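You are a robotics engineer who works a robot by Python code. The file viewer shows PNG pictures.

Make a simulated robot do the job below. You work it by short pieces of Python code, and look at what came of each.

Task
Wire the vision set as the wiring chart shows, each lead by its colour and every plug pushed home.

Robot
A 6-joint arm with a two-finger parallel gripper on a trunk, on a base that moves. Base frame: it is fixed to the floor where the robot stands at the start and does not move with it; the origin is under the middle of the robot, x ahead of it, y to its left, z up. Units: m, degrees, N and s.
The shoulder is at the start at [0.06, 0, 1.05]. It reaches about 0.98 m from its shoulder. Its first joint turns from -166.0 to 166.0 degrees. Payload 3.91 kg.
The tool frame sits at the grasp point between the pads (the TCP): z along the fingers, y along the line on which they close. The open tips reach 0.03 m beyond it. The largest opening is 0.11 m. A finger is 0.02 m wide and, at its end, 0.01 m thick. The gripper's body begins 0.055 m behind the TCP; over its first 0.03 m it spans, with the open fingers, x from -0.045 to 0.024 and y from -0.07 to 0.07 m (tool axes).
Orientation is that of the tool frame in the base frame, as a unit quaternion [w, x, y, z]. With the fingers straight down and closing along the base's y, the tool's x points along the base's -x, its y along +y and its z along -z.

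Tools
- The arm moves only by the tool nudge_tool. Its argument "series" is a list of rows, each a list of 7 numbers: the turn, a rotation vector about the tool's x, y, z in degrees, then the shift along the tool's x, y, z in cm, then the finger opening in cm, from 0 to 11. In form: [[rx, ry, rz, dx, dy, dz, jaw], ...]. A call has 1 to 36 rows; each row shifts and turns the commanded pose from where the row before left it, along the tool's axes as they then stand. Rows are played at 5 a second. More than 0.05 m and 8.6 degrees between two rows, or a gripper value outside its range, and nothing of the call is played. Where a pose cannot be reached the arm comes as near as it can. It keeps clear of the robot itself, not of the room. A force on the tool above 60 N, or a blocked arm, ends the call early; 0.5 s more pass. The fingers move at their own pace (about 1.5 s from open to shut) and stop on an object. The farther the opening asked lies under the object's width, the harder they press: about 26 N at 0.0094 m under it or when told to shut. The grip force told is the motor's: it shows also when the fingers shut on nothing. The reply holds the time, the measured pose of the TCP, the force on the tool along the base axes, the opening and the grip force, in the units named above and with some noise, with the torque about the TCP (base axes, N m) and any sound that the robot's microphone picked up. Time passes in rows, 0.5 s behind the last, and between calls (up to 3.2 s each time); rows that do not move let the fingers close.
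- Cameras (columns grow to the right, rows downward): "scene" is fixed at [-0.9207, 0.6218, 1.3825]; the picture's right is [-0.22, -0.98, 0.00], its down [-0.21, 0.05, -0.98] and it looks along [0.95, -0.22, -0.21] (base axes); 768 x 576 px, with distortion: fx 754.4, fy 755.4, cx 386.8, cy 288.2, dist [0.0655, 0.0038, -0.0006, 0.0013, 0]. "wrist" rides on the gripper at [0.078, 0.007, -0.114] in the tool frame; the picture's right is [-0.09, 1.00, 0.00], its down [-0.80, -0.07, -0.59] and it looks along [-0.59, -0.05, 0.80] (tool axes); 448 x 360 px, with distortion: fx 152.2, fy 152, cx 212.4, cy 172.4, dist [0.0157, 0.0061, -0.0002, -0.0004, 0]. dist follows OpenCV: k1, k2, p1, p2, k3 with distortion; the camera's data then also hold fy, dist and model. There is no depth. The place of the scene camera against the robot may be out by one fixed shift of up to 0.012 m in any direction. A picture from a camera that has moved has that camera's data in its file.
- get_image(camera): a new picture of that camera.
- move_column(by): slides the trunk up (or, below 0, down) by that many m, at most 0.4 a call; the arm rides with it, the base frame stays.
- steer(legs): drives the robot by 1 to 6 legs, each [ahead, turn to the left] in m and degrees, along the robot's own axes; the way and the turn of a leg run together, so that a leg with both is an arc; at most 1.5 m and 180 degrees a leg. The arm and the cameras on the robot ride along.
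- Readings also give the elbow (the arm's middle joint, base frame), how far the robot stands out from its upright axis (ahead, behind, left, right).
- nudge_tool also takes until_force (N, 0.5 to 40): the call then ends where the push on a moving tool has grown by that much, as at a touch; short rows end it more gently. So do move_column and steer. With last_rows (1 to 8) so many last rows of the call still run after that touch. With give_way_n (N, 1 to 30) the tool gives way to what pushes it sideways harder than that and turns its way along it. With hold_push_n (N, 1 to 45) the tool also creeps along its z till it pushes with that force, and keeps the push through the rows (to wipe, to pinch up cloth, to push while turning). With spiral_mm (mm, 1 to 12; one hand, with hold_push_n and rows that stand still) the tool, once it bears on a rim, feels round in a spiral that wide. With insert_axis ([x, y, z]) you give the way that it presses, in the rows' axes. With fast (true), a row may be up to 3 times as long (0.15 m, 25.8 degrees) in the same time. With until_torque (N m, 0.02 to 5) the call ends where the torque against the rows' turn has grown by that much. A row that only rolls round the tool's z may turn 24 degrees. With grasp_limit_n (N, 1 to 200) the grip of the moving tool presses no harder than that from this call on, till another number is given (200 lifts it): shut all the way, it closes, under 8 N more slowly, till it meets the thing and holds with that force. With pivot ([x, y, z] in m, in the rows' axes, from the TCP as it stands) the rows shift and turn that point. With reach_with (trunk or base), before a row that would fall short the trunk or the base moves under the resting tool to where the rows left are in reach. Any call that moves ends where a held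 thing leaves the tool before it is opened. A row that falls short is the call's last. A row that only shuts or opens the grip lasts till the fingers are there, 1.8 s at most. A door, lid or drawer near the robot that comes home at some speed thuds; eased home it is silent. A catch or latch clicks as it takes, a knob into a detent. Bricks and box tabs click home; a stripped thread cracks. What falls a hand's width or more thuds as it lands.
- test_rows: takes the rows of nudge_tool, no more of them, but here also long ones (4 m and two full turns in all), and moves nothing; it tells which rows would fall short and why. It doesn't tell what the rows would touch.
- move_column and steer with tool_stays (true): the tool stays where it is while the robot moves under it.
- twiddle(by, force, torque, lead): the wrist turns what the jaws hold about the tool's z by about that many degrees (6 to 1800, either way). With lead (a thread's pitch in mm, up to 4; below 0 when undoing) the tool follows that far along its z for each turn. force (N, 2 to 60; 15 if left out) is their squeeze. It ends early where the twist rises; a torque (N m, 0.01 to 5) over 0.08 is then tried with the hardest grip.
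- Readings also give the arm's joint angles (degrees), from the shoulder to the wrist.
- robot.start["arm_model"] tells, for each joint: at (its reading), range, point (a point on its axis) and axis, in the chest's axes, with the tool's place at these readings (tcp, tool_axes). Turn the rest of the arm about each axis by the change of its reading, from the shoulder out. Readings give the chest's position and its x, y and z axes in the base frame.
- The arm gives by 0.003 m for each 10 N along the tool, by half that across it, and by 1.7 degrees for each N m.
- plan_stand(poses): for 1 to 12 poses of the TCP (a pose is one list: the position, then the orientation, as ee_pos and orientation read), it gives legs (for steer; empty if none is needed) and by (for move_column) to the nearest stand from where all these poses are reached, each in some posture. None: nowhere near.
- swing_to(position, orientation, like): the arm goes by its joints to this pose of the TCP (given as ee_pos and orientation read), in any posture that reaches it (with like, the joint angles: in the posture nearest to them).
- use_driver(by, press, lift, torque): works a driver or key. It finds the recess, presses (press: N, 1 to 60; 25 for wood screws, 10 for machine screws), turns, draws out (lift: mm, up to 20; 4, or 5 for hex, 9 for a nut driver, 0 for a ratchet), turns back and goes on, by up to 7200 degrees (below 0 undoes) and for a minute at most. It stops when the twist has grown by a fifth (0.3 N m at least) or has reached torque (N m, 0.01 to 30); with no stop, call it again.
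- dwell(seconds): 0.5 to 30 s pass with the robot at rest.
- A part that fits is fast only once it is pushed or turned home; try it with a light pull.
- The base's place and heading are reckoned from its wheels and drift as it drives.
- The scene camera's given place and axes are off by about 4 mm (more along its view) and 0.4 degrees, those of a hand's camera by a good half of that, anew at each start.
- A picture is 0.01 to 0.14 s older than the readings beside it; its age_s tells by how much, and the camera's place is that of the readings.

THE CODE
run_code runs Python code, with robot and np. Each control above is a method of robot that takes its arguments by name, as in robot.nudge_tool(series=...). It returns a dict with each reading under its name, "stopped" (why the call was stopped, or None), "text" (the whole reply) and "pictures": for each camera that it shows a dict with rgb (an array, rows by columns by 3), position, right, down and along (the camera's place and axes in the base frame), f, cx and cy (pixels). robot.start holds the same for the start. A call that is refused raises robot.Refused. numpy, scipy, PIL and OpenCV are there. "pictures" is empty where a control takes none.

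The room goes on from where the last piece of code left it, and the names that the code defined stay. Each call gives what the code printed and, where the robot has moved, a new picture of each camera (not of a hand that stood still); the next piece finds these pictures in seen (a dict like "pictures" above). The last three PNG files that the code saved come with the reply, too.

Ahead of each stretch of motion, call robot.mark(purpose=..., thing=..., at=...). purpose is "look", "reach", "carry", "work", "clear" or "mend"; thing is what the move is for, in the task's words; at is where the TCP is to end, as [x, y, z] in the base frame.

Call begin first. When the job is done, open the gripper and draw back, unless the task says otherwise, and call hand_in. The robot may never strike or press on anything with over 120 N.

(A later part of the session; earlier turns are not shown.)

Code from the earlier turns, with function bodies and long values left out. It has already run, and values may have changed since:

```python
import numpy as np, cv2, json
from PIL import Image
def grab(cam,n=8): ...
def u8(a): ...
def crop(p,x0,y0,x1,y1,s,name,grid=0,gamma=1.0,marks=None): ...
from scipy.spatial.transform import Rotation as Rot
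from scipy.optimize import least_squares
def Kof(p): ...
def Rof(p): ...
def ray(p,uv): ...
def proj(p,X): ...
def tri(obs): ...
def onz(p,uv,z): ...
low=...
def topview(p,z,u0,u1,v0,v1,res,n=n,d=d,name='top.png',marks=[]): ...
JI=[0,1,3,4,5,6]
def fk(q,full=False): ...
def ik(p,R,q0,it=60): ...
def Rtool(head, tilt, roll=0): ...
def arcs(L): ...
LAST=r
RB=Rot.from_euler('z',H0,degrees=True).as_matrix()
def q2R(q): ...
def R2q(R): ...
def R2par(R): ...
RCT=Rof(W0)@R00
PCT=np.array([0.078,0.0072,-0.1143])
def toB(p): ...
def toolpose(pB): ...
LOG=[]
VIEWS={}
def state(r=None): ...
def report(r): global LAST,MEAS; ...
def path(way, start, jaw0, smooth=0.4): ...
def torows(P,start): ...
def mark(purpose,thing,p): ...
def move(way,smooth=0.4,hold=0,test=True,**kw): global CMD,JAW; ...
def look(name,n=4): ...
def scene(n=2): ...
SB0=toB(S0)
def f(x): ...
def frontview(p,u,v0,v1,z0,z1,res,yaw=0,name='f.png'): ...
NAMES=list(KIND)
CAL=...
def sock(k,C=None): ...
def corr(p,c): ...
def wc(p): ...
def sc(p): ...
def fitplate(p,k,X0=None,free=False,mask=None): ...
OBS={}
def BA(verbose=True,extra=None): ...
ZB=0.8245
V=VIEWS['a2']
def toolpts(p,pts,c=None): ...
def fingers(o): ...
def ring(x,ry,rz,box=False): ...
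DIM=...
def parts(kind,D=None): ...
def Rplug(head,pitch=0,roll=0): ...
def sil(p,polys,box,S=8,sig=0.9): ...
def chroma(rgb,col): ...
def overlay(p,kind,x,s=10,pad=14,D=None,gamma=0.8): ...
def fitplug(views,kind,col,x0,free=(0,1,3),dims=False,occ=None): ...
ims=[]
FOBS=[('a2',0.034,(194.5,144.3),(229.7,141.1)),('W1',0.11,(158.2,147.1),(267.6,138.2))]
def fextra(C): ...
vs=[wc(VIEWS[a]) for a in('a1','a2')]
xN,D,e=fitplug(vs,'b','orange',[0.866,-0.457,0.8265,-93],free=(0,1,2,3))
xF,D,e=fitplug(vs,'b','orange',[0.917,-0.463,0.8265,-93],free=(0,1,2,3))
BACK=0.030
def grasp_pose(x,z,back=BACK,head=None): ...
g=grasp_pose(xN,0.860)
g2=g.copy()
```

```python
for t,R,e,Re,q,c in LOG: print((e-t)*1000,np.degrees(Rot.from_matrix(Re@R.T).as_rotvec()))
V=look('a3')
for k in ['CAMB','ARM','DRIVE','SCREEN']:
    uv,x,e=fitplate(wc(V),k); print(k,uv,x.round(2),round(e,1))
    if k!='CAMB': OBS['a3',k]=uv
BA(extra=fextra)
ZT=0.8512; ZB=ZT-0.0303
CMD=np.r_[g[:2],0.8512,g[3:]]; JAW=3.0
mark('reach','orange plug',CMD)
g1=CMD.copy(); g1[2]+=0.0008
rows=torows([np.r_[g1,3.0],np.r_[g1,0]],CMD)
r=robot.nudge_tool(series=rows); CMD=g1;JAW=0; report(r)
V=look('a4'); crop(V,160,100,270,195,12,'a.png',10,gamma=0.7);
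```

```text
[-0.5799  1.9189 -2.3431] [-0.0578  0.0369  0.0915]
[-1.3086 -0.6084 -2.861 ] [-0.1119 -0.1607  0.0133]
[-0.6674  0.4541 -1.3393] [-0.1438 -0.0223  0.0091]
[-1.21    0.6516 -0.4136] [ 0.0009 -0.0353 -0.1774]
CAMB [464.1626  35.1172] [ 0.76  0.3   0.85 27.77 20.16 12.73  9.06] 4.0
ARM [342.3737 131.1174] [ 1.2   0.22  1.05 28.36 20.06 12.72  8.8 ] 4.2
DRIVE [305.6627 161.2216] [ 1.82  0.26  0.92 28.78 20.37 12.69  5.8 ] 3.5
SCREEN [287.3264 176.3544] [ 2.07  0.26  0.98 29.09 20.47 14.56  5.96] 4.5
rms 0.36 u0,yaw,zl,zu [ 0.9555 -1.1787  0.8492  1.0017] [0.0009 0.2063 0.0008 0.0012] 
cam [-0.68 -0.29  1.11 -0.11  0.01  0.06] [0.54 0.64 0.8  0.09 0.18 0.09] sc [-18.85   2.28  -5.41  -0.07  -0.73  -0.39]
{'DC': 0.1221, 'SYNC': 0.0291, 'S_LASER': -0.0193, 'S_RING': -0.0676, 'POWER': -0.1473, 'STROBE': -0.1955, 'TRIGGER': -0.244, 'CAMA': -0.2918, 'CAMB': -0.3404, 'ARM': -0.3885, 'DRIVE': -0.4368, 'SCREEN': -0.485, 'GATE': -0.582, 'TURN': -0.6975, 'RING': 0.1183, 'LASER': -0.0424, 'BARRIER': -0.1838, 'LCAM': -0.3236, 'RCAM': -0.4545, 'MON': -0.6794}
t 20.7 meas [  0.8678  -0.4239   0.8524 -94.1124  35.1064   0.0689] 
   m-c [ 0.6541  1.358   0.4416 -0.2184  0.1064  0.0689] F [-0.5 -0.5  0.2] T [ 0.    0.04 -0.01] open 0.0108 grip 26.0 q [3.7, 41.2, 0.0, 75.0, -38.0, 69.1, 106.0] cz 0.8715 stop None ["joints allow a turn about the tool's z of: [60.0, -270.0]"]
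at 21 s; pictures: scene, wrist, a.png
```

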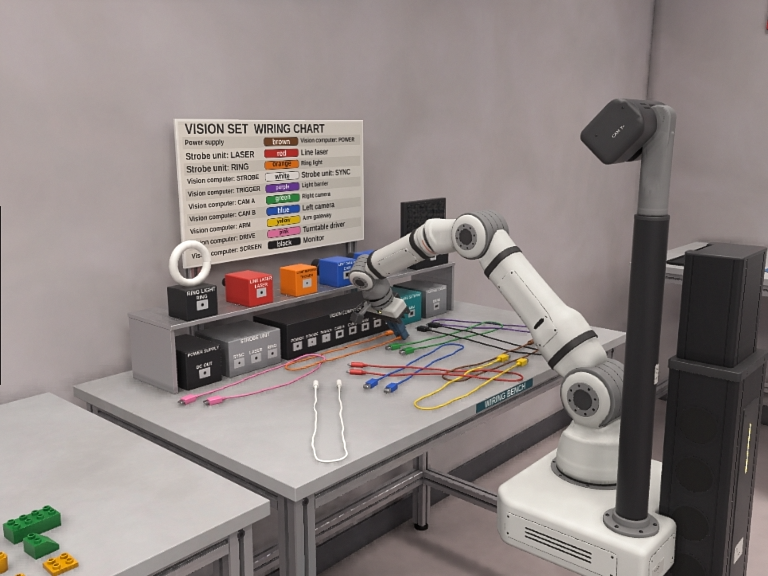

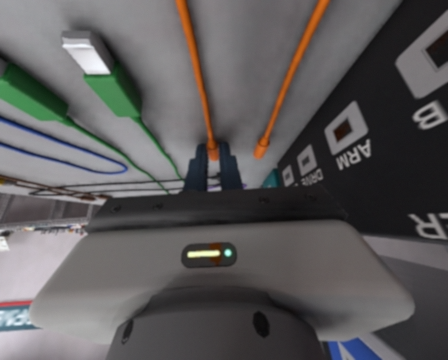

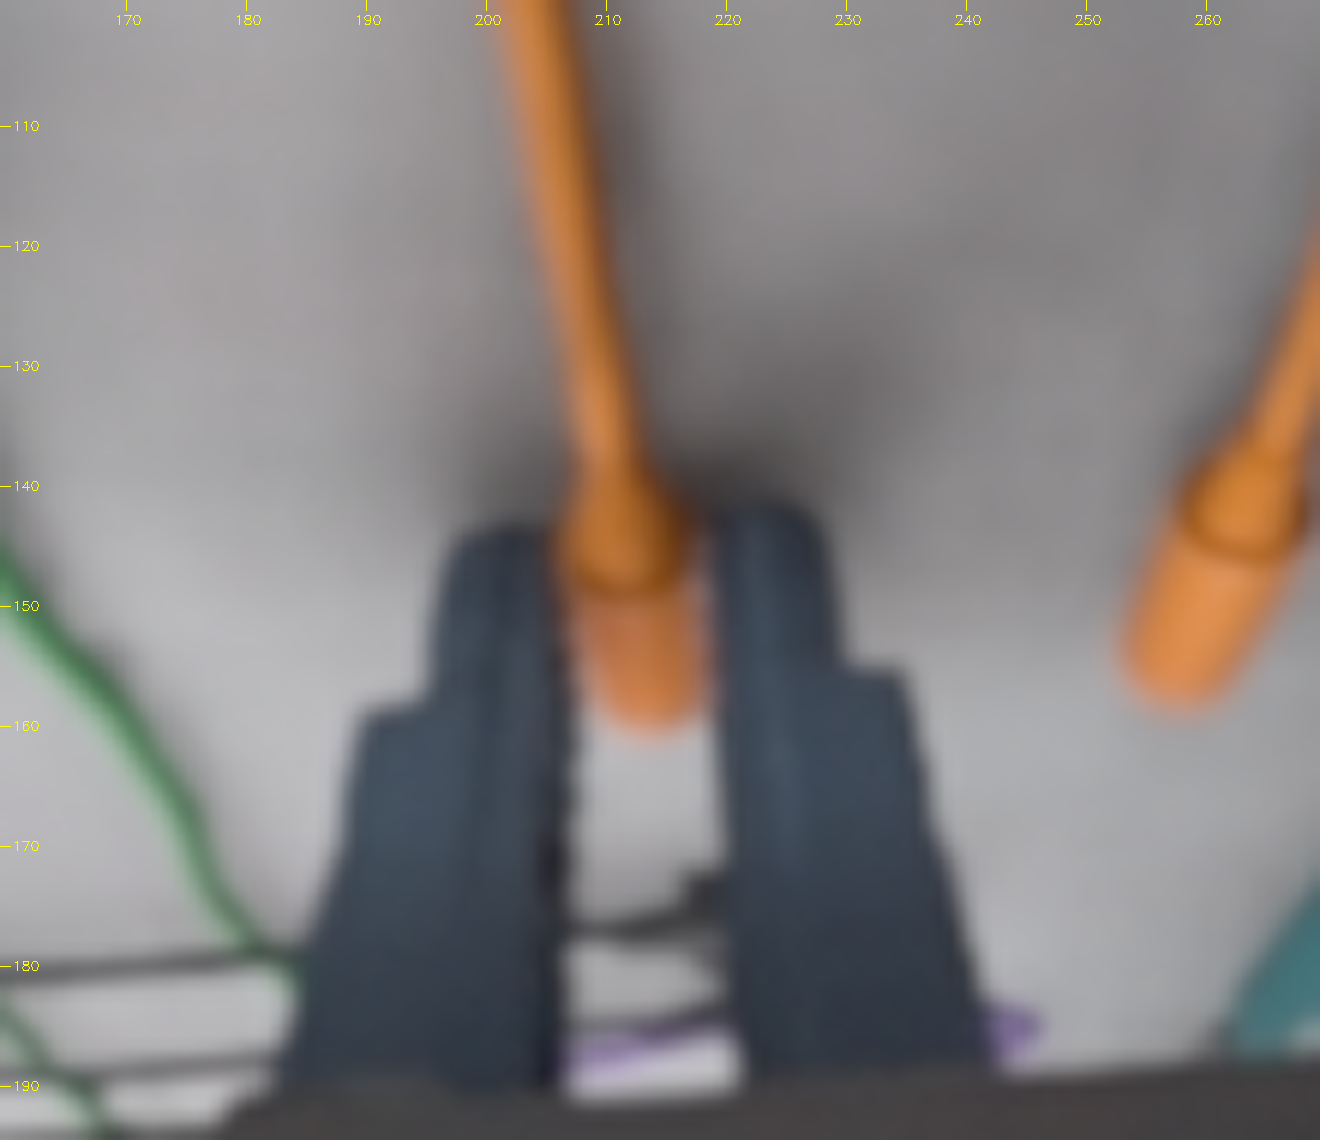

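```python
def inhand(x,meas):
    # ahead and below of the plug's front face from the TCP
    a=np.radians(meas[3]); return np.array([(x[0]-meas[0])*np.cos(a)+(x[1]-meas[1])*np.sin(a), meas[2]-x[2]])
HOLD=inhand([xN[0],xN[1],ZB+0.0058],MEAS); print(HOLD)
def at_sock(k,gap,dz=0,dv=0):
    # TCP pose with the body's front face `gap` before the panel
    s=sock(k); a=np.radians(CAL['yaw']); e=np.array([np.cos(a),np.sin(a),0])
    p=s-e*(gap+HOLD[0])+[0,dv,HOLD[1]+dz]; return np.r_[p,CAL['yaw'],35,0]
pre=at_sock('S_RING',0.045,0.045); print(pre)
mark('carry','orange plug to strobe unit RING',pre)
r=move([(CMD+[0,0,0.04,0,0,0],0,0.1),([0.85,-0.33,0.95,-65,35,0],0,0.15),([0.86,-0.12,0.95,-10,35,0],0,0.15),(pre,0,0.12)])
V=look('b1'); crop(V,40,40,400,200,5,'a.png',20,marks=[proj(wc(V),sock(k)) for k in low]);
Sn=scene(); crop(Sn,160,250,480,430,5,'b.png',20);
```

```text
[0.0314 0.0257]
[ 0.8832 -0.0661  0.92   -1.1787 35.      0.    ]
t 24.7 meas [ 0.8845 -0.0655  0.9199 -1.491  35.0785  0.0788] 
   m-c [ 1.23    0.5338 -0.1026 -0.3123  0.0785  0.0788] F [ 0.5 -0.3 -0.8] T [ 0.01 -0.01  0.  ] open 0.0109 grip 26.0 q [-20.9, 27.1, 0.0, 88.1, -23.0, 34.0, 38.1] cz 0.8715 stop None ["joints allow a turn about the tool's z of: [130.0, -210.0]"]
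at 25 s; pictures: scene, wrist, a.png, b.png
```

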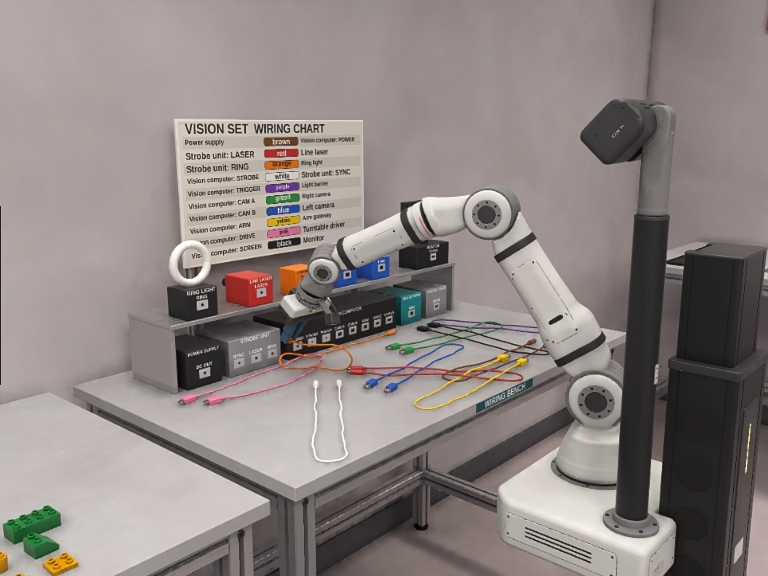

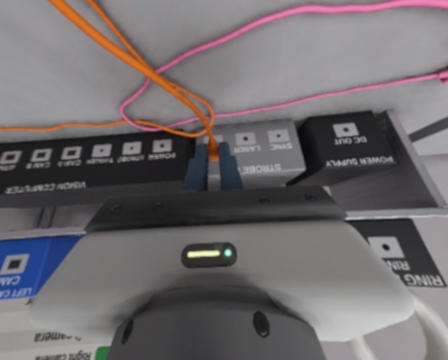

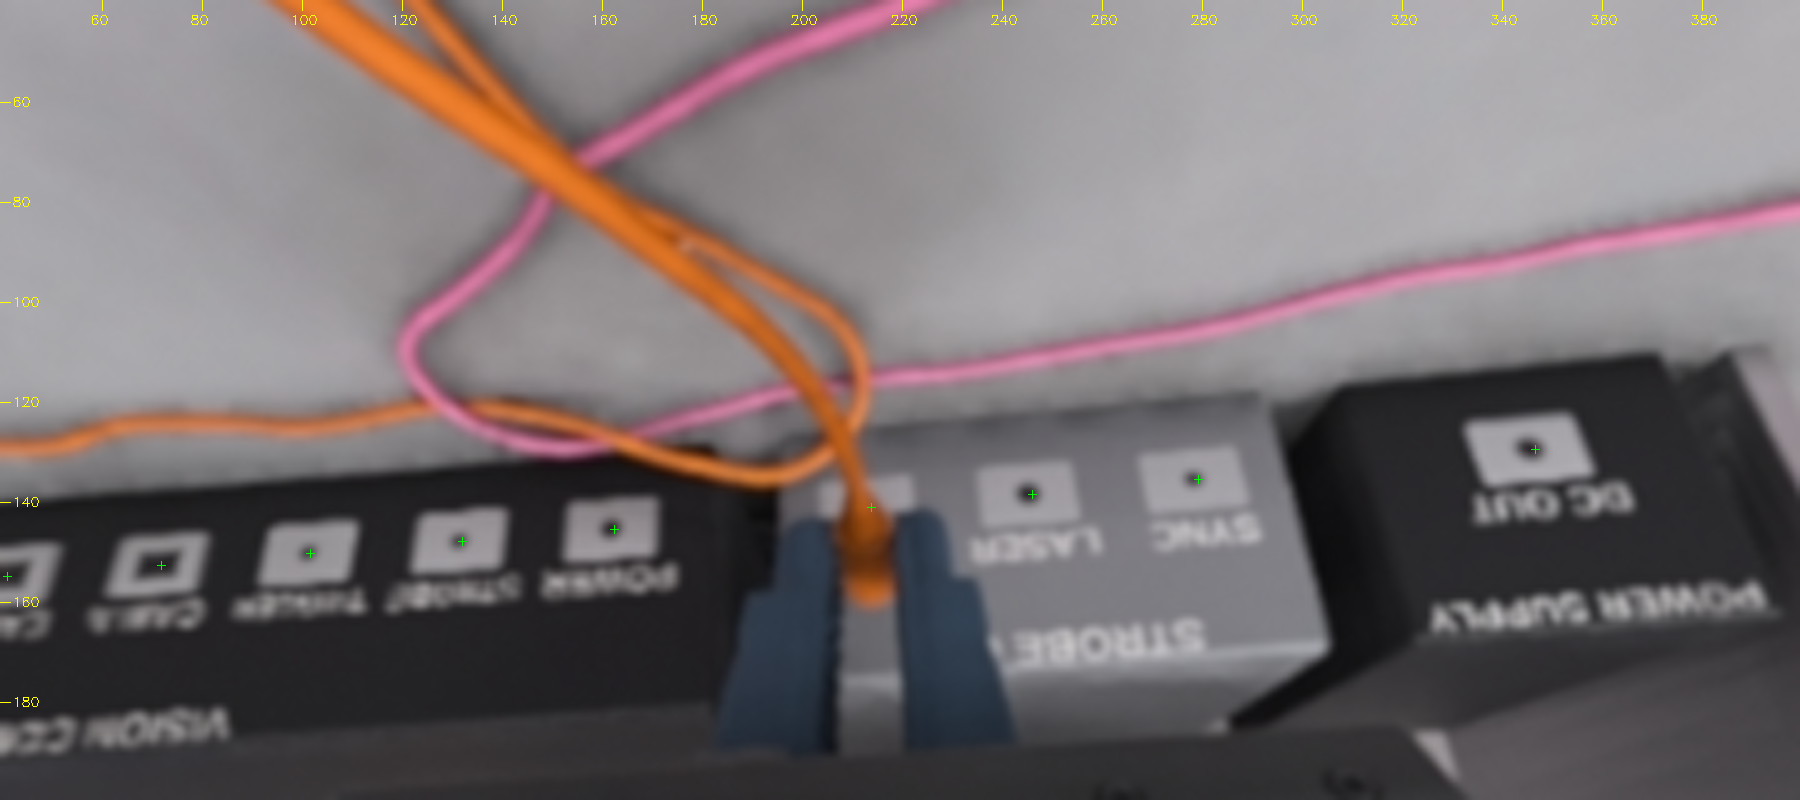

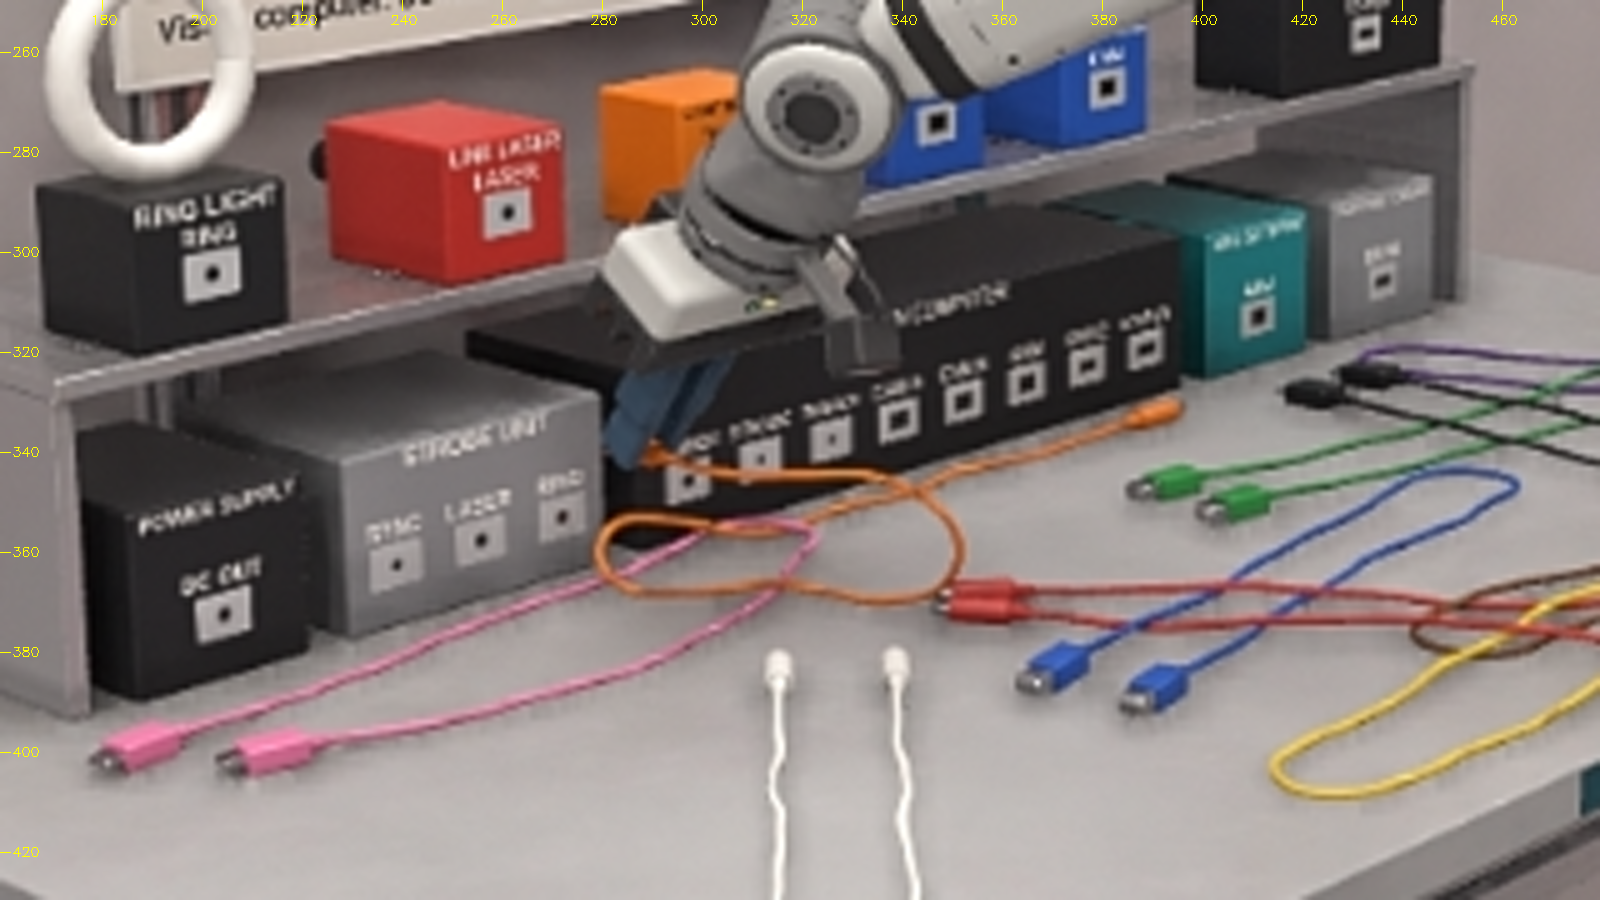

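```python
def addview(name,ks,show=True):
    V=VIEWS[name]
    for k in ks:
        uv,x,e=fitplate(wc(V),k)
        if show: print(k,uv.round(1),x[:3].round(2),round(e,1))
        OBS[name,k]=uv
addview('b1',['DC','SYNC','S_LASER','POWER','STROBE','TRIGGER','CAMA','CAMB','RING','LCAM'])
BA(extra=fextra)
def held_pose(p,hold=None,pitch=0,yaw=0):
    hold=HOLD if hold is None else hold
    t,R=toolpose(p); Rp=R@Rtool(0,35).T
    e=Rot.from_matrix(Rp).as_euler('ZYX',degrees=True)
    return np.r_[t+Rp@np.array([hold[0],0,-hold[1]]),e[0]+yaw,-e[1]+pitch,e[2]]
ims=[overlay(wc(VIEWS[a]),'b',held_pose(VIEWS[a]),pad=10) for a in('a4','b1')]+[overlay(sc(Sn),'b',held_pose(VIEWS['b1']),pad=10)]
Image.fromarray(np.hstack(ims)).save('a.png')
```

```text
DC [345.2 129.3] [-1.68  0.01  0.95] 4.5
SYNC [278.2 135.4] [-1.23  0.02  0.95] 3.8
S_LASER [245.1 138.3] [-1.02 -0.01  0.96] 3.8
POWER [161.7 145.4] [-0.82  0.1   1.03] 6.7
STROBE [131.4 147.8] [-0.7  -0.01  0.98] 4.2
TRIGGER [101.3 150.1] [-0.41 -0.07  0.91] 3.7
CAMA [ 71.1 152.5] [-0.77 -0.    0.96] 4.5
CAMB [ 41.  154.6] [-0.07 -0.12  0.96] 5.2
RING [384.1 246.9] [-6.06 -1.62 -1.18] 17.2
LCAM [ 14.2 263.8] [ 0.66 -2.13  0.98] 3.3
rms 0.82 u0,yaw,zl,zu [ 0.9559 -1.4166  0.8495  1.0005] [0.0006 0.1093 0.0008 0.0007] 
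cam [ 0.13 -1.17  1.56  0.2   0.28 -0.04] [0.32 0.63 0.5  0.09 0.1  0.05] sc [-26.61  26.12   3.63  -0.72  -0.98  -1.1 ]
{'DC': 0.1202, 'SYNC': 0.0277, 'S_LASER': -0.0207, 'S_RING': -0.0691, 'POWER': -0.1485, 'STROBE': -0.1966, 'TRIGGER': -0.2449, 'CAMA': -0.2931, 'CAMB': -0.3413, 'ARM': -0.389, 'DRIVE': -0.4372, 'SCREEN': -0.4854, 'GATE': -0.5823, 'TURN': -0.6978, 'RING': 0.1134, 'LASER': -0.0457, 'BARRIER': -0.1869, 'LCAM': -0.3253, 'RCAM': -0.4575, 'MON': -0.6825}
at 25 s; pictures: a.png
```

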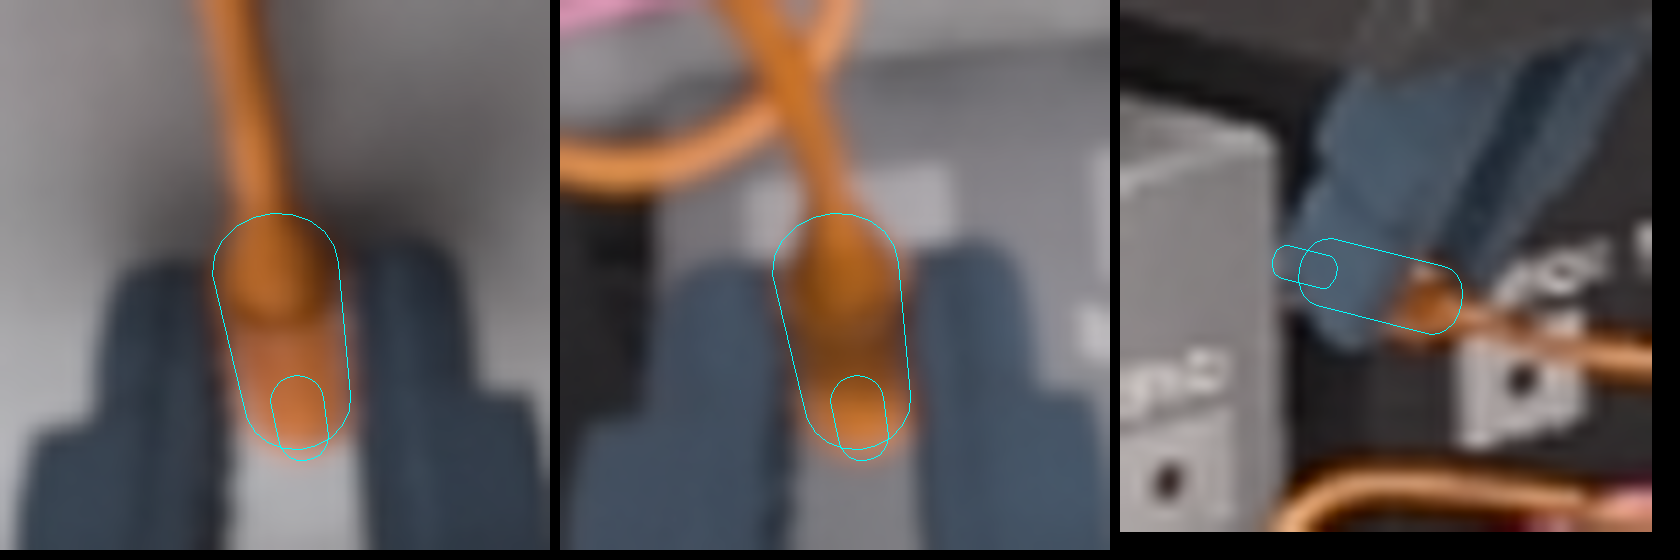

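```python
def handmask(p,opening):
    M=np.ones((360,448),np.uint8)
    body=np.array([[100,194],[322,182],[349,213],[351,220],[378,252],[416,300],[416,318],[400,330],[340,345],[330,360],[100,360],[104,347],[26,326],[26,304],[76,238],[82,226]])
    cv2.fillPoly(M,[body],0)
    for s in(-1,1):
        for z0,z1,t in((0.0,0.03,0.011),(-0.06,0.0,0.0165)):
            pts=[[x,s*(opening/2+y),z] for x in(-.0105,.0105) for y in(0,t) for z in(z0,z1)]
            cv2.fillConvexPoly(M,cv2.convexHull(np.round(toolpts(p,pts)).astype(np.int32)),0)
    return cv2.erode(M,np.ones((5,5),np.uint8))>0
CAL['du']=0.
def sock(k,C=None):
    C=C or CAL; v=C['v'][k]
    return np.array([C['u0']-np.tan(np.radians(C['yaw']))*(v+0.27)+(0 if k in low else C['du']),v,C['zl'] if k in low else C['zu']])
def BA(verbose=True,extra=None):
    extra=extra or fextra
    def unpack(x):
        return dict(u0=x[0],yaw=x[1],zl=x[2],zu=x[3],cam=x[4:10]*[1e-3,1e-3,1e-3,1,1,1],sc=x[10:16]*[1e-3,1e-3,1e-3,1,1,1],v=dict(zip(NAMES,x[16:36])),du=x[36])
    x0=np.r_[CAL['u0'],CAL['yaw'],CAL['zl'],CAL['zu'],CAL['cam']*[1e3,1e3,1e3,1,1,1],CAL['sc']*[1e3,1e3,1e3,1,1,1],[CAL['v'][k] for k in NAMES],CAL['du']]
    vs=sorted({a for a,_ in OBS if a!='scene'}); x0=np.r_[x0,np.zeros(6*len(vs))]
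    KS={a:[k for (b,k) in OBS if b==a] for a in vs+['scene']}; UV={a:np.array([OBS[a,k] for k in KS[a]]) for a in KS}
    def f(x):
        C=unpack(x);res=[]
        cams={'scene':corr(SB0,C['sc'])}; SK={k:sock(k,C) for k in NAMES}
        for i,a in enumerate(vs): cams[a]=corr(VIEWS[a],C['cam']+x[37+6*i:43+6*i]*[1e-3,1e-3,1e-3,1,1,1])
        for a in cams: res.append(((proj(cams[a],np.array([SK[k] for k in KS[a]]))-UV[a])/(0.1 if a=='scene' else 0.15)).ravel())
        res+= [x[4:7]/2.0,x[7:10]/0.25,x[10:13]/25,x[13:16]/1.5,[x[36]/0.003],(x[37:].reshape(-1,6)/[.3,.3,.3,.06,.06,.06]).ravel(),extra(C)]
        return np.concatenate(res)
    s=least_squares(f,x0,x_scale=np.r_[1e-3,.1,1e-3,1e-3,np.tile([1,1,1,.1,.1,.1],2),np.full(21,1e-3),np.tile([1,1,1,.1,.1,.1],len(vs))],loss='soft_l1',f_scale=2,max_nfev=30)
    CAL.update(unpack(s.x)); sd=np.sqrt(np.diag(np.linalg.inv(s.jac.T@s.jac)))
    if verbose:
        print('rms',np.sqrt(np.mean(s.fun**2)).round(2),'u0,yaw,zl,zu',s.x[:4],sd[:4],'du',s.x[36].round(4),'\ncam',s.x[4:10].round(2),sd[4:10].round(2),'sc',s.x[10:16].round(2))
        print({k:round(float(v),4) for k,v in CAL['v'].items()})
    return s
def addview(name,opening,ks=None,show=True,skip=()):
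    V=VIEWS[name]; M=handmask(V,opening); out=[]
    for k in (ks or NAMES):
        if k in skip: continue
        c=proj(wc(V),np.array([sock(k)+[0,i*.015,j*.011] for i in(-1,0,1) for j in(-1,0,1)]))
        depth=(sock(k)-V['position'])@V['along']
        if depth<0.05 or c.min()<2 or c[:,0].max()>445 or c[:,1].max()>357 or np.linalg.norm(sock(k)-V['position'])>0.42: continue
        ci=np.round(c).astype(int)
        if M[ci[:,1],ci[:,0]].sum()<(9 if ks is None else 6): continue
        uv,x,e=fitplate(wc(V),k,mask=M); ok=e<7.5 and np.abs(x[:2]).max()<3.5 and 0.7<abs(x[2])<1.25
        out.append('%s(%.1f,%.1f|%.0f%s)'%(k,x[0],x[1],e,'' if ok else ' X'))
        if ok: OBS[name,k]=uv
    if show: print(' '.join(out))
del OBS['b1','RING']
BA()
addview('b1',0.011,['RING']); s=BA()
print(s.x[37:].reshape(-1,6).round(2))
```

```text
rms 0.37 u0,yaw,zl,zu [ 0.9557 -1.2929  0.849   1.    ] [0.0006 0.1121 0.0008 0.0007] du 0.0029 
cam [-0.28 -0.43  1.69 -0.08  0.15  0.04] [0.33 0.63 0.51 0.09 0.11 0.06] sc [-27.79   4.47   1.97  -0.12  -0.99  -0.42]
{'DC': 0.1204, 'SYNC': 0.0278, 'S_LASER': -0.0205, 'S_RING': -0.0687, 'POWER': -0.1483, 'STROBE': -0.1964, 'TRIGGER': -0.2447, 'CAMA': -0.2929, 'CAMB': -0.341, 'ARM': -0.3891, 'DRIVE': -0.4374, 'SCREEN': -0.4856, 'GATE': -0.5826, 'TURN': -0.6981, 'RING': 0.1148, 'LASER': -0.0458, 'BARRIER': -0.1873, 'LCAM': -0.3272, 'RCAM': -0.4584, 'MON': -0.6837}
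RING(1.1,0.1|2)
rms 0.37 u0,yaw,zl,zu [ 0.9557 -1.2669  0.849   1.    ] [0.0006 0.1032 0.0008 0.0007] du 0.0022 
cam [-0.26 -0.44  1.67 -0.08  0.15  0.05] [0.32 0.63 0.49 0.09 0.1  0.06] sc [-30.9    4.18   5.28  -0.11  -1.07  -0.37]
{'DC': 0.1202, 'SYNC': 0.0277, 'S_LASER': -0.0206, 'S_RING': -0.0688, 'POWER': -0.1483, 'STROBE': -0.1964, 'TRIGGER': -0.2447, 'CAMA': -0.2929, 'CAMB': -0.341, 'ARM': -0.3891, 'DRIVE': -0.4374, 'SCREEN': -0.4856, 'GATE': -0.5826, 'TURN': -0.6982, 'RING': 0.1152, 'LASER': -0.0451, 'BARRIER': -0.1865, 'LCAM': -0.3263, 'RCAM': -0.4574, 'MON': -0.6827}
[[ 0.03 -0.19  0.08 -0.03  0.02  0.01]
 [ 0.24  0.09 -0.11  0.02 -0.04 -0.01]
 [-0.18  0.09  0.17  0.01  0.02 -0.  ]
 [ 0.06  0.01 -0.07  0.   -0.    0.  ]]
at 25 s; pictures: none, as the robot has not moved
```

```python
def plug_err(k,meas=None):
    m=MEAS if meas is None else meas
    Rp=Rtool(*m[3:])@Rtool(0,35).T; f=m[:3]+Rp@np.array([HOLD[0],0,-HOLD[1]])
    e=Rot.from_euler('z',CAL['yaw'],degrees=True).as_matrix().T@(f-sock(k))*1000
    print('   %s: gap %.1f side %.1f up %.1f mm, yaw %.1f pitch %.1f'%(k,-e[0],e[1],e[2],m[3]-CAL['yaw'],m[4]-35)); return e
K='S_RING'
OFF=MEAS-CMD
mark('work','orange plug into strobe unit RING',at_sock(K,0))
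r=move([(at_sock(K,0.020,0.002)-OFF,0,0.06),(at_sock(K,0.014)-OFF,0,0.02)]); plug_err(K)
V=look('b2'); crop(V,120,100,310,195,8,'a.png',10,gamma=0.8,marks=[proj(wc(V),sock(k)) for k in low]);
```

```text
t 26.6 meas [ 0.9164 -0.0695  0.8767 -0.9217 34.9358  0.0173] 
   m-c [ 2.9624 -1.1703  1.7773  0.0329  0.0143  0.0961] F [-0.1 -0.   0.1] T [-0.01 -0.02  0.  ] open 0.0109 grip 26.1 q [-19.5, 33.2, 0.0, 85.3, -23.4, 30.3, 37.5] cz 0.8715 stop None ["joints allow a turn about the tool's z of: [130.0, -210.0]"]
   S_RING: gap 12.3 side -1.5 up 1.8 mm, yaw 0.3 pitch -0.1
at 27 s; pictures: scene, wrist, a.png
```

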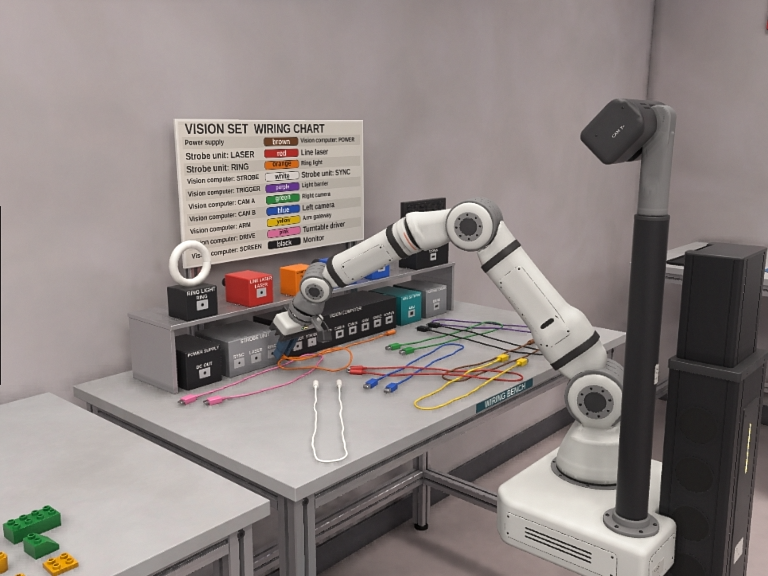

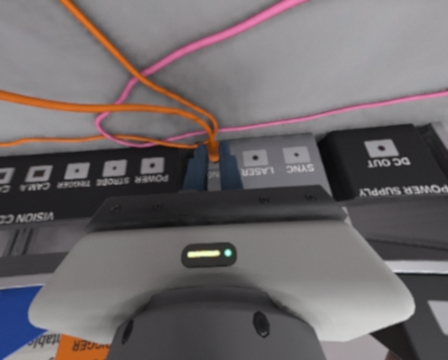

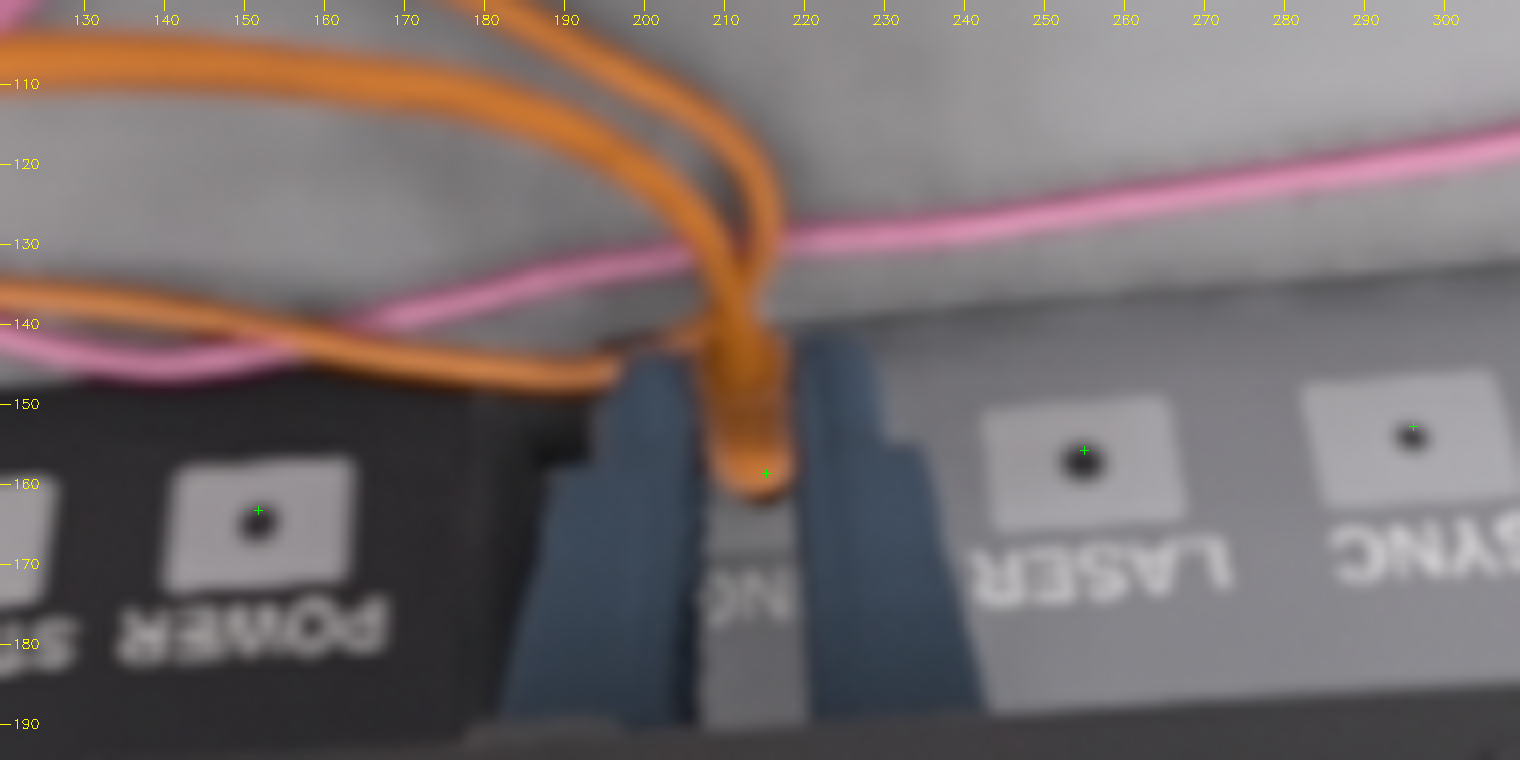

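```python
ch=np.mean([l[5] for l in LOG],0); print(ch,[l[5] for l in LOG], LAST['chest axes'],LAST['robot x, y, heading'])
CA=np.array(LAST['chest axes']).T
for t,R,e,Re,q,c in LOG:
    p,Rf=fk(np.array(q)[JI]); p=RB.T@(CA@p+ch); Rf=RB.T@CA@Rf
    print('cam-fk',((t-p)*1000).round(1),'ee-fk',((e-p)*1000).round(1),'rot',np.degrees(Rot.from_matrix(R@Rf.T).as_rotvec()).round(2),np.degrees(Rot.from_matrix(Re@Rf.T).as_rotvec()).round(2))
print(state(),MEAS,CMD,RB.T@LAST['ee_pos'])
addview('b2',0.011)
```

```text
[ 0.298  -0.1132  0.8715] [[0.2979, -0.1132, 0.8716], [0.298, -0.1132, 0.8715], [0.2979, -0.1132, 0.8715], [0.298, -0.1132, 0.8715], [0.298, -0.1131, 0.8715], [0.298, -0.1131, 0.8715], [0.298, -0.1131, 0.8715]] [[0.8104, 0.5858, -0.0002], [-0.5858, 0.8104, -0.0001], [0.0001, 0.0002, 1.0]] [0.2967, -0.1139, 35.6]
cam-fk [ 0.7 -0.6  1.6] ee-fk [ 0.1  1.3 -0.8] rot [-0.06  0.04 -0.08] [-0.11  0.07  0.02]
cam-fk [ 1.4 -0.8  1.6] ee-fk [ 0.1 -1.4 -1.2] rot [ 0.07  0.23 -0.07] [-0.04  0.07 -0.06]
cam-fk [ 1.1 -0.4  0.6] ee-fk [ 0.5  0.  -0.8] rot [ 0.06 -0.02 -0.1 ] [-0.08 -0.04 -0.1 ]
cam-fk [ 1.4 -0.5  0.6] ee-fk [0.1 0.1 0.2] rot [ 0.01  0.07 -0.01] [ 0.01  0.04 -0.19]
cam-fk [ 1.3 -0.2  1.8] ee-fk [ 0.8 -0.1  0.1] rot [-0.   -0.17 -0.17] [ 0.03 -0.1  -0.21]
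cam-fk [2.  0.1 0.6] ee-fk [-0.1 -0.7  0.5] rot [ 0.03 -0.04 -0.05] [-0.03 -0.05 -0.03]
cam-fk [ 3.7 -1.1  2.3] ee-fk [ 0.6 -0.2 -0.6] rot [-0.    0.09 -0.06] [-0.11  0.05 -0.14]
[ 0.9163 -0.0694  0.8764 -0.9348 34.9272  0.0188] [ 0.9164 -0.0695  0.8767 -0.9217 34.9358  0.0173] [ 0.9135 -0.0683  0.8749 -0.9546 34.9215 -0.0788] [ 0.9133 -0.0686  0.8738]
DC(-1.2,1.9|4) SYNC(-0.6,2.0|4) S_LASER(-0.3,2.0|5) POWER(0.4,2.4|3) STROBE(0.7,2.5|3) TRIGGER(1.2,2.6|3) CAMA(1.6,2.7|4)
at 27 s; pictures: none, as the robot has not moved
```

```python
def fuse(l):
    t,R,e,Re,q,c=l[:6]
    p,Rf=fk(np.array(q)[JI]); p=RB.T@(CA@p+np.r_[ch[:2],c[2]]); Rf=RB.T@CA@Rf
    pos=0.5*p+0.5*e; rv=0.35*Rot.from_matrix(Re@Rf.T).as_rotvec()+0.25*Rot.from_matrix(R@Rf.T).as_rotvec()
    return pos,Rot.from_rotvec(rv).as_matrix()@Rf
def setpose(V,t,R):
    V['position']=t+R@PCT; V['right'],V['down'],V['along']=RCT@R.T
for a,i in dict(a1=1,a2=2,a3=3,a4=4,b1=5,b2=6).items(): setpose(VIEWS[a],*fuse(LOG[i]))
def state(r):
    p=r['pictures']['wrist'] if 'wrist' in r.get('pictures',{}) else robot.get_image(camera='wrist')['pictures']['wrist']
    t,R=toolpose(toB(p)); LOG.append((t,R,RB.T@np.array(r['ee_pos']),RB.T@q2R(r['orientation']),r['joint angles'],r['chest position'],CMD.copy()))
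    t,R=fuse(LOG[-1]); return np.r_[t,R2par(R)]
def look(name,n=4):
    p,_=grab('wrist',n); V=toB(p); setpose(V,MEAS[:3],Rtool(*MEAS[3:])); VIEWS[name]=V; return V
t,R=fuse(LOG[-1]); MEAS=np.r_[t,R2par(R)]; print(MEAS,(MEAS-CMD)*1000)
import inspect
SIGV=np.array([.45,.45,.45,.07,.07,.07])
def BA(verbose=True,extra=None):
    extra=extra or fextra
    def unpack(x):
        return dict(u0=x[0],yaw=x[1],zl=x[2],zu=x[3],cam=x[4:10]*[1e-3,1e-3,1e-3,1,1,1],sc=x[10:16]*[1e-3,1e-3,1e-3,1,1,1],v=dict(zip(NAMES,x[16:36])),du=x[36])
    x0=np.r_[CAL['u0'],CAL['yaw'],CAL['zl'],CAL['zu'],CAL['cam']*[1e3,1e3,1e3,1,1,1],CAL['sc']*[1e3,1e3,1e3,1,1,1],[CAL['v'][k] for k in NAMES],CAL['du']]
    vs=sorted({a for a,_ in OBS if a!='scene'}); x0=np.r_[x0,np.zeros(6*len(vs))]
    KS={a:[k for (b,k) in OBS if b==a] for a in vs+['scene']}; UV={a:np.array([OBS[a,k] for k in KS[a]]) for a in KS}
    def f(x):
        C=unpack(x);res=[]
        cams={'scene':corr(SB0,C['sc'])}; SK={k:sock(k,C) for k in NAMES}
        for i,a in enumerate(vs): cams[a]=corr(VIEWS[a],C['cam']+x[37+6*i:43+6*i]*[1e-3,1e-3,1e-3,1,1,1])
        for a in cams: res.append(((proj(cams[a],np.array([SK[k] for k in KS[a]]))-UV[a])/(0.1 if a=='scene' else 0.15)).ravel())
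        res+= [x[4:7]/2.0,x[7:10]/0.25,x[10:13]/25,x[13:16]/1.5,[x[36]/0.003],(x[37:].reshape(-1,6)/SIGV).ravel(),extra(C)]
        return np.concatenate(res)
    s=least_squares(f,x0,x_scale=np.r_[1e-3,.1,1e-3,1e-3,np.tile([1,1,1,.1,.1,.1],2),np.full(21,1e-3),np.tile([1,1,1,.1,.1,.1],len(vs))],loss='soft_l1',f_scale=2,max_nfev=20)
    CAL.update(unpack(s.x)); sd=np.sqrt(np.diag(np.linalg.inv(s.jac.T@s.jac)))
    if verbose:
        print('rms',np.sqrt(np.mean(s.fun**2)).round(2),'u0,yaw,zl,zu',s.x[:4],sd[:4],'du',s.x[36].round(4),'\ncam',s.x[4:10].round(2),sd[4:10].round(2),'sc',s.x[10:16].round(2))
        print({k:round(float(v),4) for k,v in CAL['v'].items()})
    return s
s=BA(); print(s.x[37:].reshape(-1,6).round(2))
def pnp(name):
    # tool pose refined by the sockets seen in this view
    V=VIEWS[name]; ks=[k for (a,k) in OBS if a==name]; t,R=toolpose(V)
    if not ks: return np.r_[t,R2par(R)]
    def pose(x): return t+x[:3]*1e-3,Rot.from_rotvec(np.radians(x[3:])).as_matrix()@R
    def f(x):
        W=dict(V); setpose(W,*pose(x))
        return np.r_[((proj(wc(W),np.array([sock(k) for k in ks]))-np.array([OBS[name,k] for k in ks]))/0.15).ravel(),x/SIGV]
    s=least_squares(f,np.zeros(6),loss='soft_l1',f_scale=2); t2,R2=pose(s.x); print('   pnp',len(ks),s.x.round(2)); return np.r_[t2,R2par(R2)]
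vs=[wc(VIEWS[a]) for a in('a1','a2')]
xN,D,e=fitplug(vs,'b','orange',[0.866,-0.457,0.8265,-93],free=(0,1,2,3)); print(xN)
ZT=0.8507;ZB=ZT-0.0303
t,R=toolpose(VIEWS['a4']); print(inhand([xN[0],xN[1],ZB+0.0058],np.r_[t,R2par(R)]))
HOLD=np.array([0.0305,0.0250])
plug_err(K); m=pnp('b2'); plug_err(K,m)
ims=[overlay(wc(VIEWS[a]),'b',held_pose(VIEWS[a]),pad=10) for a in('a4','b1','b2')]
Image.fromarray(np.hstack(ims)).save('a.png')
```

```text
[ 0.913  -0.0685  0.8741 -0.9276 34.9868 -0.0188] [-0.4441 -0.2069 -0.8012 27.0405 65.2511 60.0562]
rms 0.36 u0,yaw,zl,zu [ 0.9534 -1.023   0.8489  0.9993] [0.0006 0.1067 0.0008 0.0007] du 0.0021 
cam [-0.89 -0.54  1.37 -0.02 -0.06  0.03] [0.32 0.64 0.55 0.1  0.1  0.06] sc [-21.62   5.87   9.9   -0.13  -0.82  -0.35]
{'DC': 0.1198, 'SYNC': 0.0278, 'S_LASER': -0.0203, 'S_RING': -0.0686, 'POWER': -0.1477, 'STROBE': -0.1957, 'TRIGGER': -0.2438, 'CAMA': -0.2919, 'CAMB': -0.3398, 'ARM': -0.3877, 'DRIVE': -0.4359, 'SCREEN': -0.484, 'GATE': -0.5805, 'TURN': -0.6958, 'RING': 0.1149, 'LASER': -0.0449, 'BARRIER': -0.1858, 'LCAM': -0.3251, 'RCAM': -0.4558, 'MON': -0.6804}
[[ 0.18  0.03 -0.01  0.01 -0.   -0.01]
 [ 0.14  0.14 -0.16  0.01 -0.01 -0.01]
 [-0.12  0.02  0.33 -0.   -0.    0.01]
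 [ 0.48 -0.35 -0.07 -0.03 -0.01  0.05]
 [-0.47  0.18  0.05  0.01  0.01 -0.04]]
[  0.8643  -0.456    0.8256 -93.7348   0.       0.    ]
[0.0324 0.0245]
   S_RING: gap 13.5 side -0.7 up 0.2 mm, yaw 0.1 pitch -0.0
   pnp 7 [ 0.07 -0.52  0.16  0.03 -0.   -0.01]
   S_RING: gap 13.4 side -1.2 up 0.4 mm, yaw 0.1 pitch -0.0
at 27 s; pictures: a.png
```

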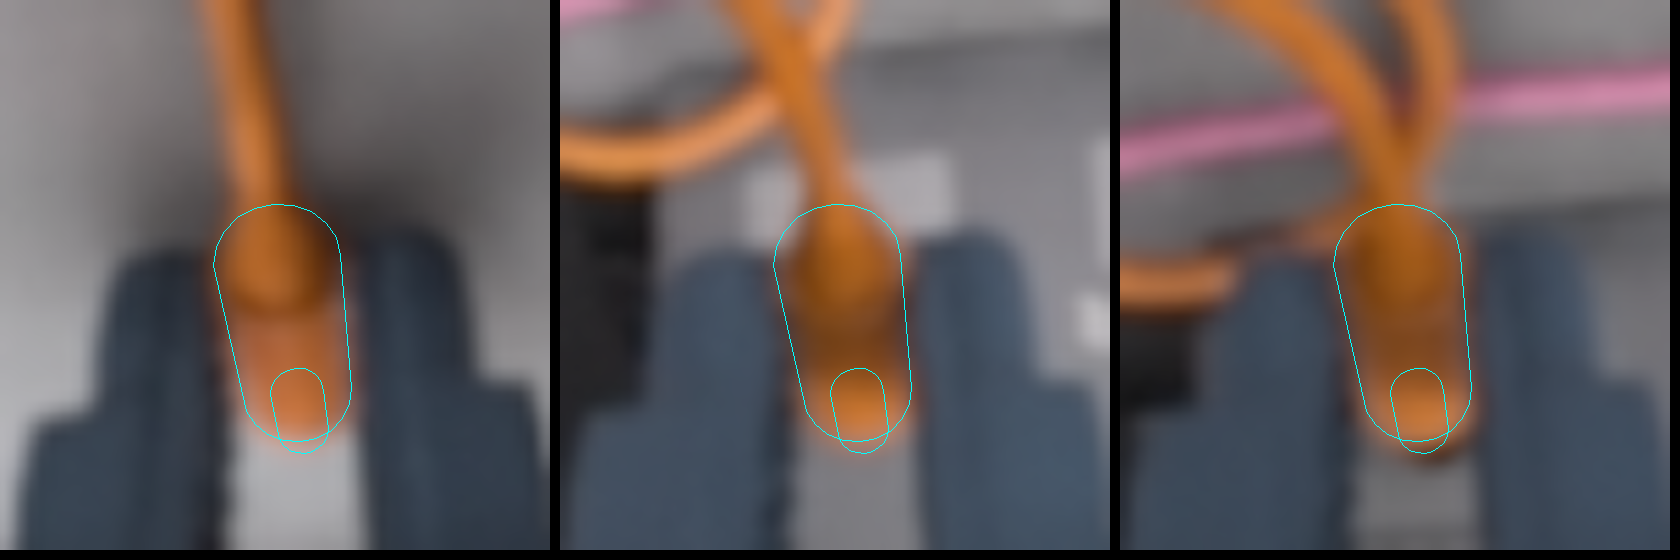

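```python
def axis(): a=np.radians(CAL['yaw']); return np.array([np.cos(a),np.sin(a),0,0,0,0])
def move(way,smooth=0.4,hold=0,test=True,**kw):
    global CMD,JAW
    P=path(way,CMD,JAW,smooth)
    if hold: P=np.r_[P,np.repeat(P[-1:],hold,0)]
    rows=torows(P,CMD)
    for i in range(0,len(rows),36):
        if test:
            t=robot.test_rows(series=rows[i:i+36])
            if 'every row is in reach' not in t['text']: raise Exception(t['text'])
        c0=CMD.copy(); r=robot.nudge_tool(series=rows[i:i+36],**kw); Pi=P[i:i+36]
        if r['stopped']:
            # the commanded pose is put on the rows' line, as far as the tool got
            m=state(r); LOG.pop(); L=np.vstack([np.r_[c0,JAW],Pi]); s_=np.linspace(0,len(L)-1,60*len(L))
            Ld=np.stack([np.interp(s_,np.arange(len(L)),L[:,j]) for j in range(7)],1)
            e=Ld[np.argmin(np.linalg.norm(Ld[:,:3]-(m[:3]-BIAS[:3]),axis=1))]
        else: e=Pi[-1]
        CMD=e[:6].copy();JAW=e[6]; report(r)
        if r['stopped']: break
    return r
def report(r):
    global LAST,MEAS
    LAST=r; MEAS=state(r)
    extra=[l for l in r['text'].split('\n') if l.split(':')[0] not in ('time_s','ee_pos','orientation','wrist_force','ft_torque','opening','gripper_force','joint angles','elbow','trunk travel left (down, up)','robot x, y, heading','stands out','chest position','chest axes',"joints allow a turn about the tool's z of")]
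    print('t',r['time_s'],'meas',MEAS.round(4),'m-c',((MEAS-CMD)*[1000,1000,1000,1,1,1]).round(1),'\n   F',(RB.T@np.array(r['wrist_force'])).round(1),'T',(RB.T@np.array(r['ft_torque'])).round(2),'open',r['opening'],'grip',r['gripper_force'],'q',r['joint angles'],'cz',r['chest position'][2],[x[:110] for x in extra])
BIAS=np.r_[(MEAS-CMD)[:3],0,0,0]
a=CMD+[0,0.001,-0.0003,0,0,0]
r=move([(a,0,0.005),(a+axis()*0.022,0,0.008)],until_force=12,smooth=0.2); plug_err(K)
V=look('b3'); crop(V,120,100,310,195,8,'a.png',10,gamma=0.8,marks=[proj(wc(V),sock(k)) for k in low]);
```

```text
t 29.7 meas [ 0.9216 -0.0671  0.874  -1.0997 34.8452  0.0367] m-c [-0.4  0.3 -0.6 -0.1 -0.1  0.1] 
   F [4.2 0.  1.1] T [-0.   -0.11  0.  ] open 0.0109 grip 26.0 q [-19.4, 34.5, 0.0, 83.1, -22.7, 31.3, 36.8] cz 0.8715 ['stopped in row 11: the force on the tool changed by as much as was asked; the commanded pose now lies on the r']
   S_RING: gap 5.0 side 0.8 up 0.1 mm, yaw -0.1 pitch -0.2
at 30 s; pictures: scene, wrist, a.png
```

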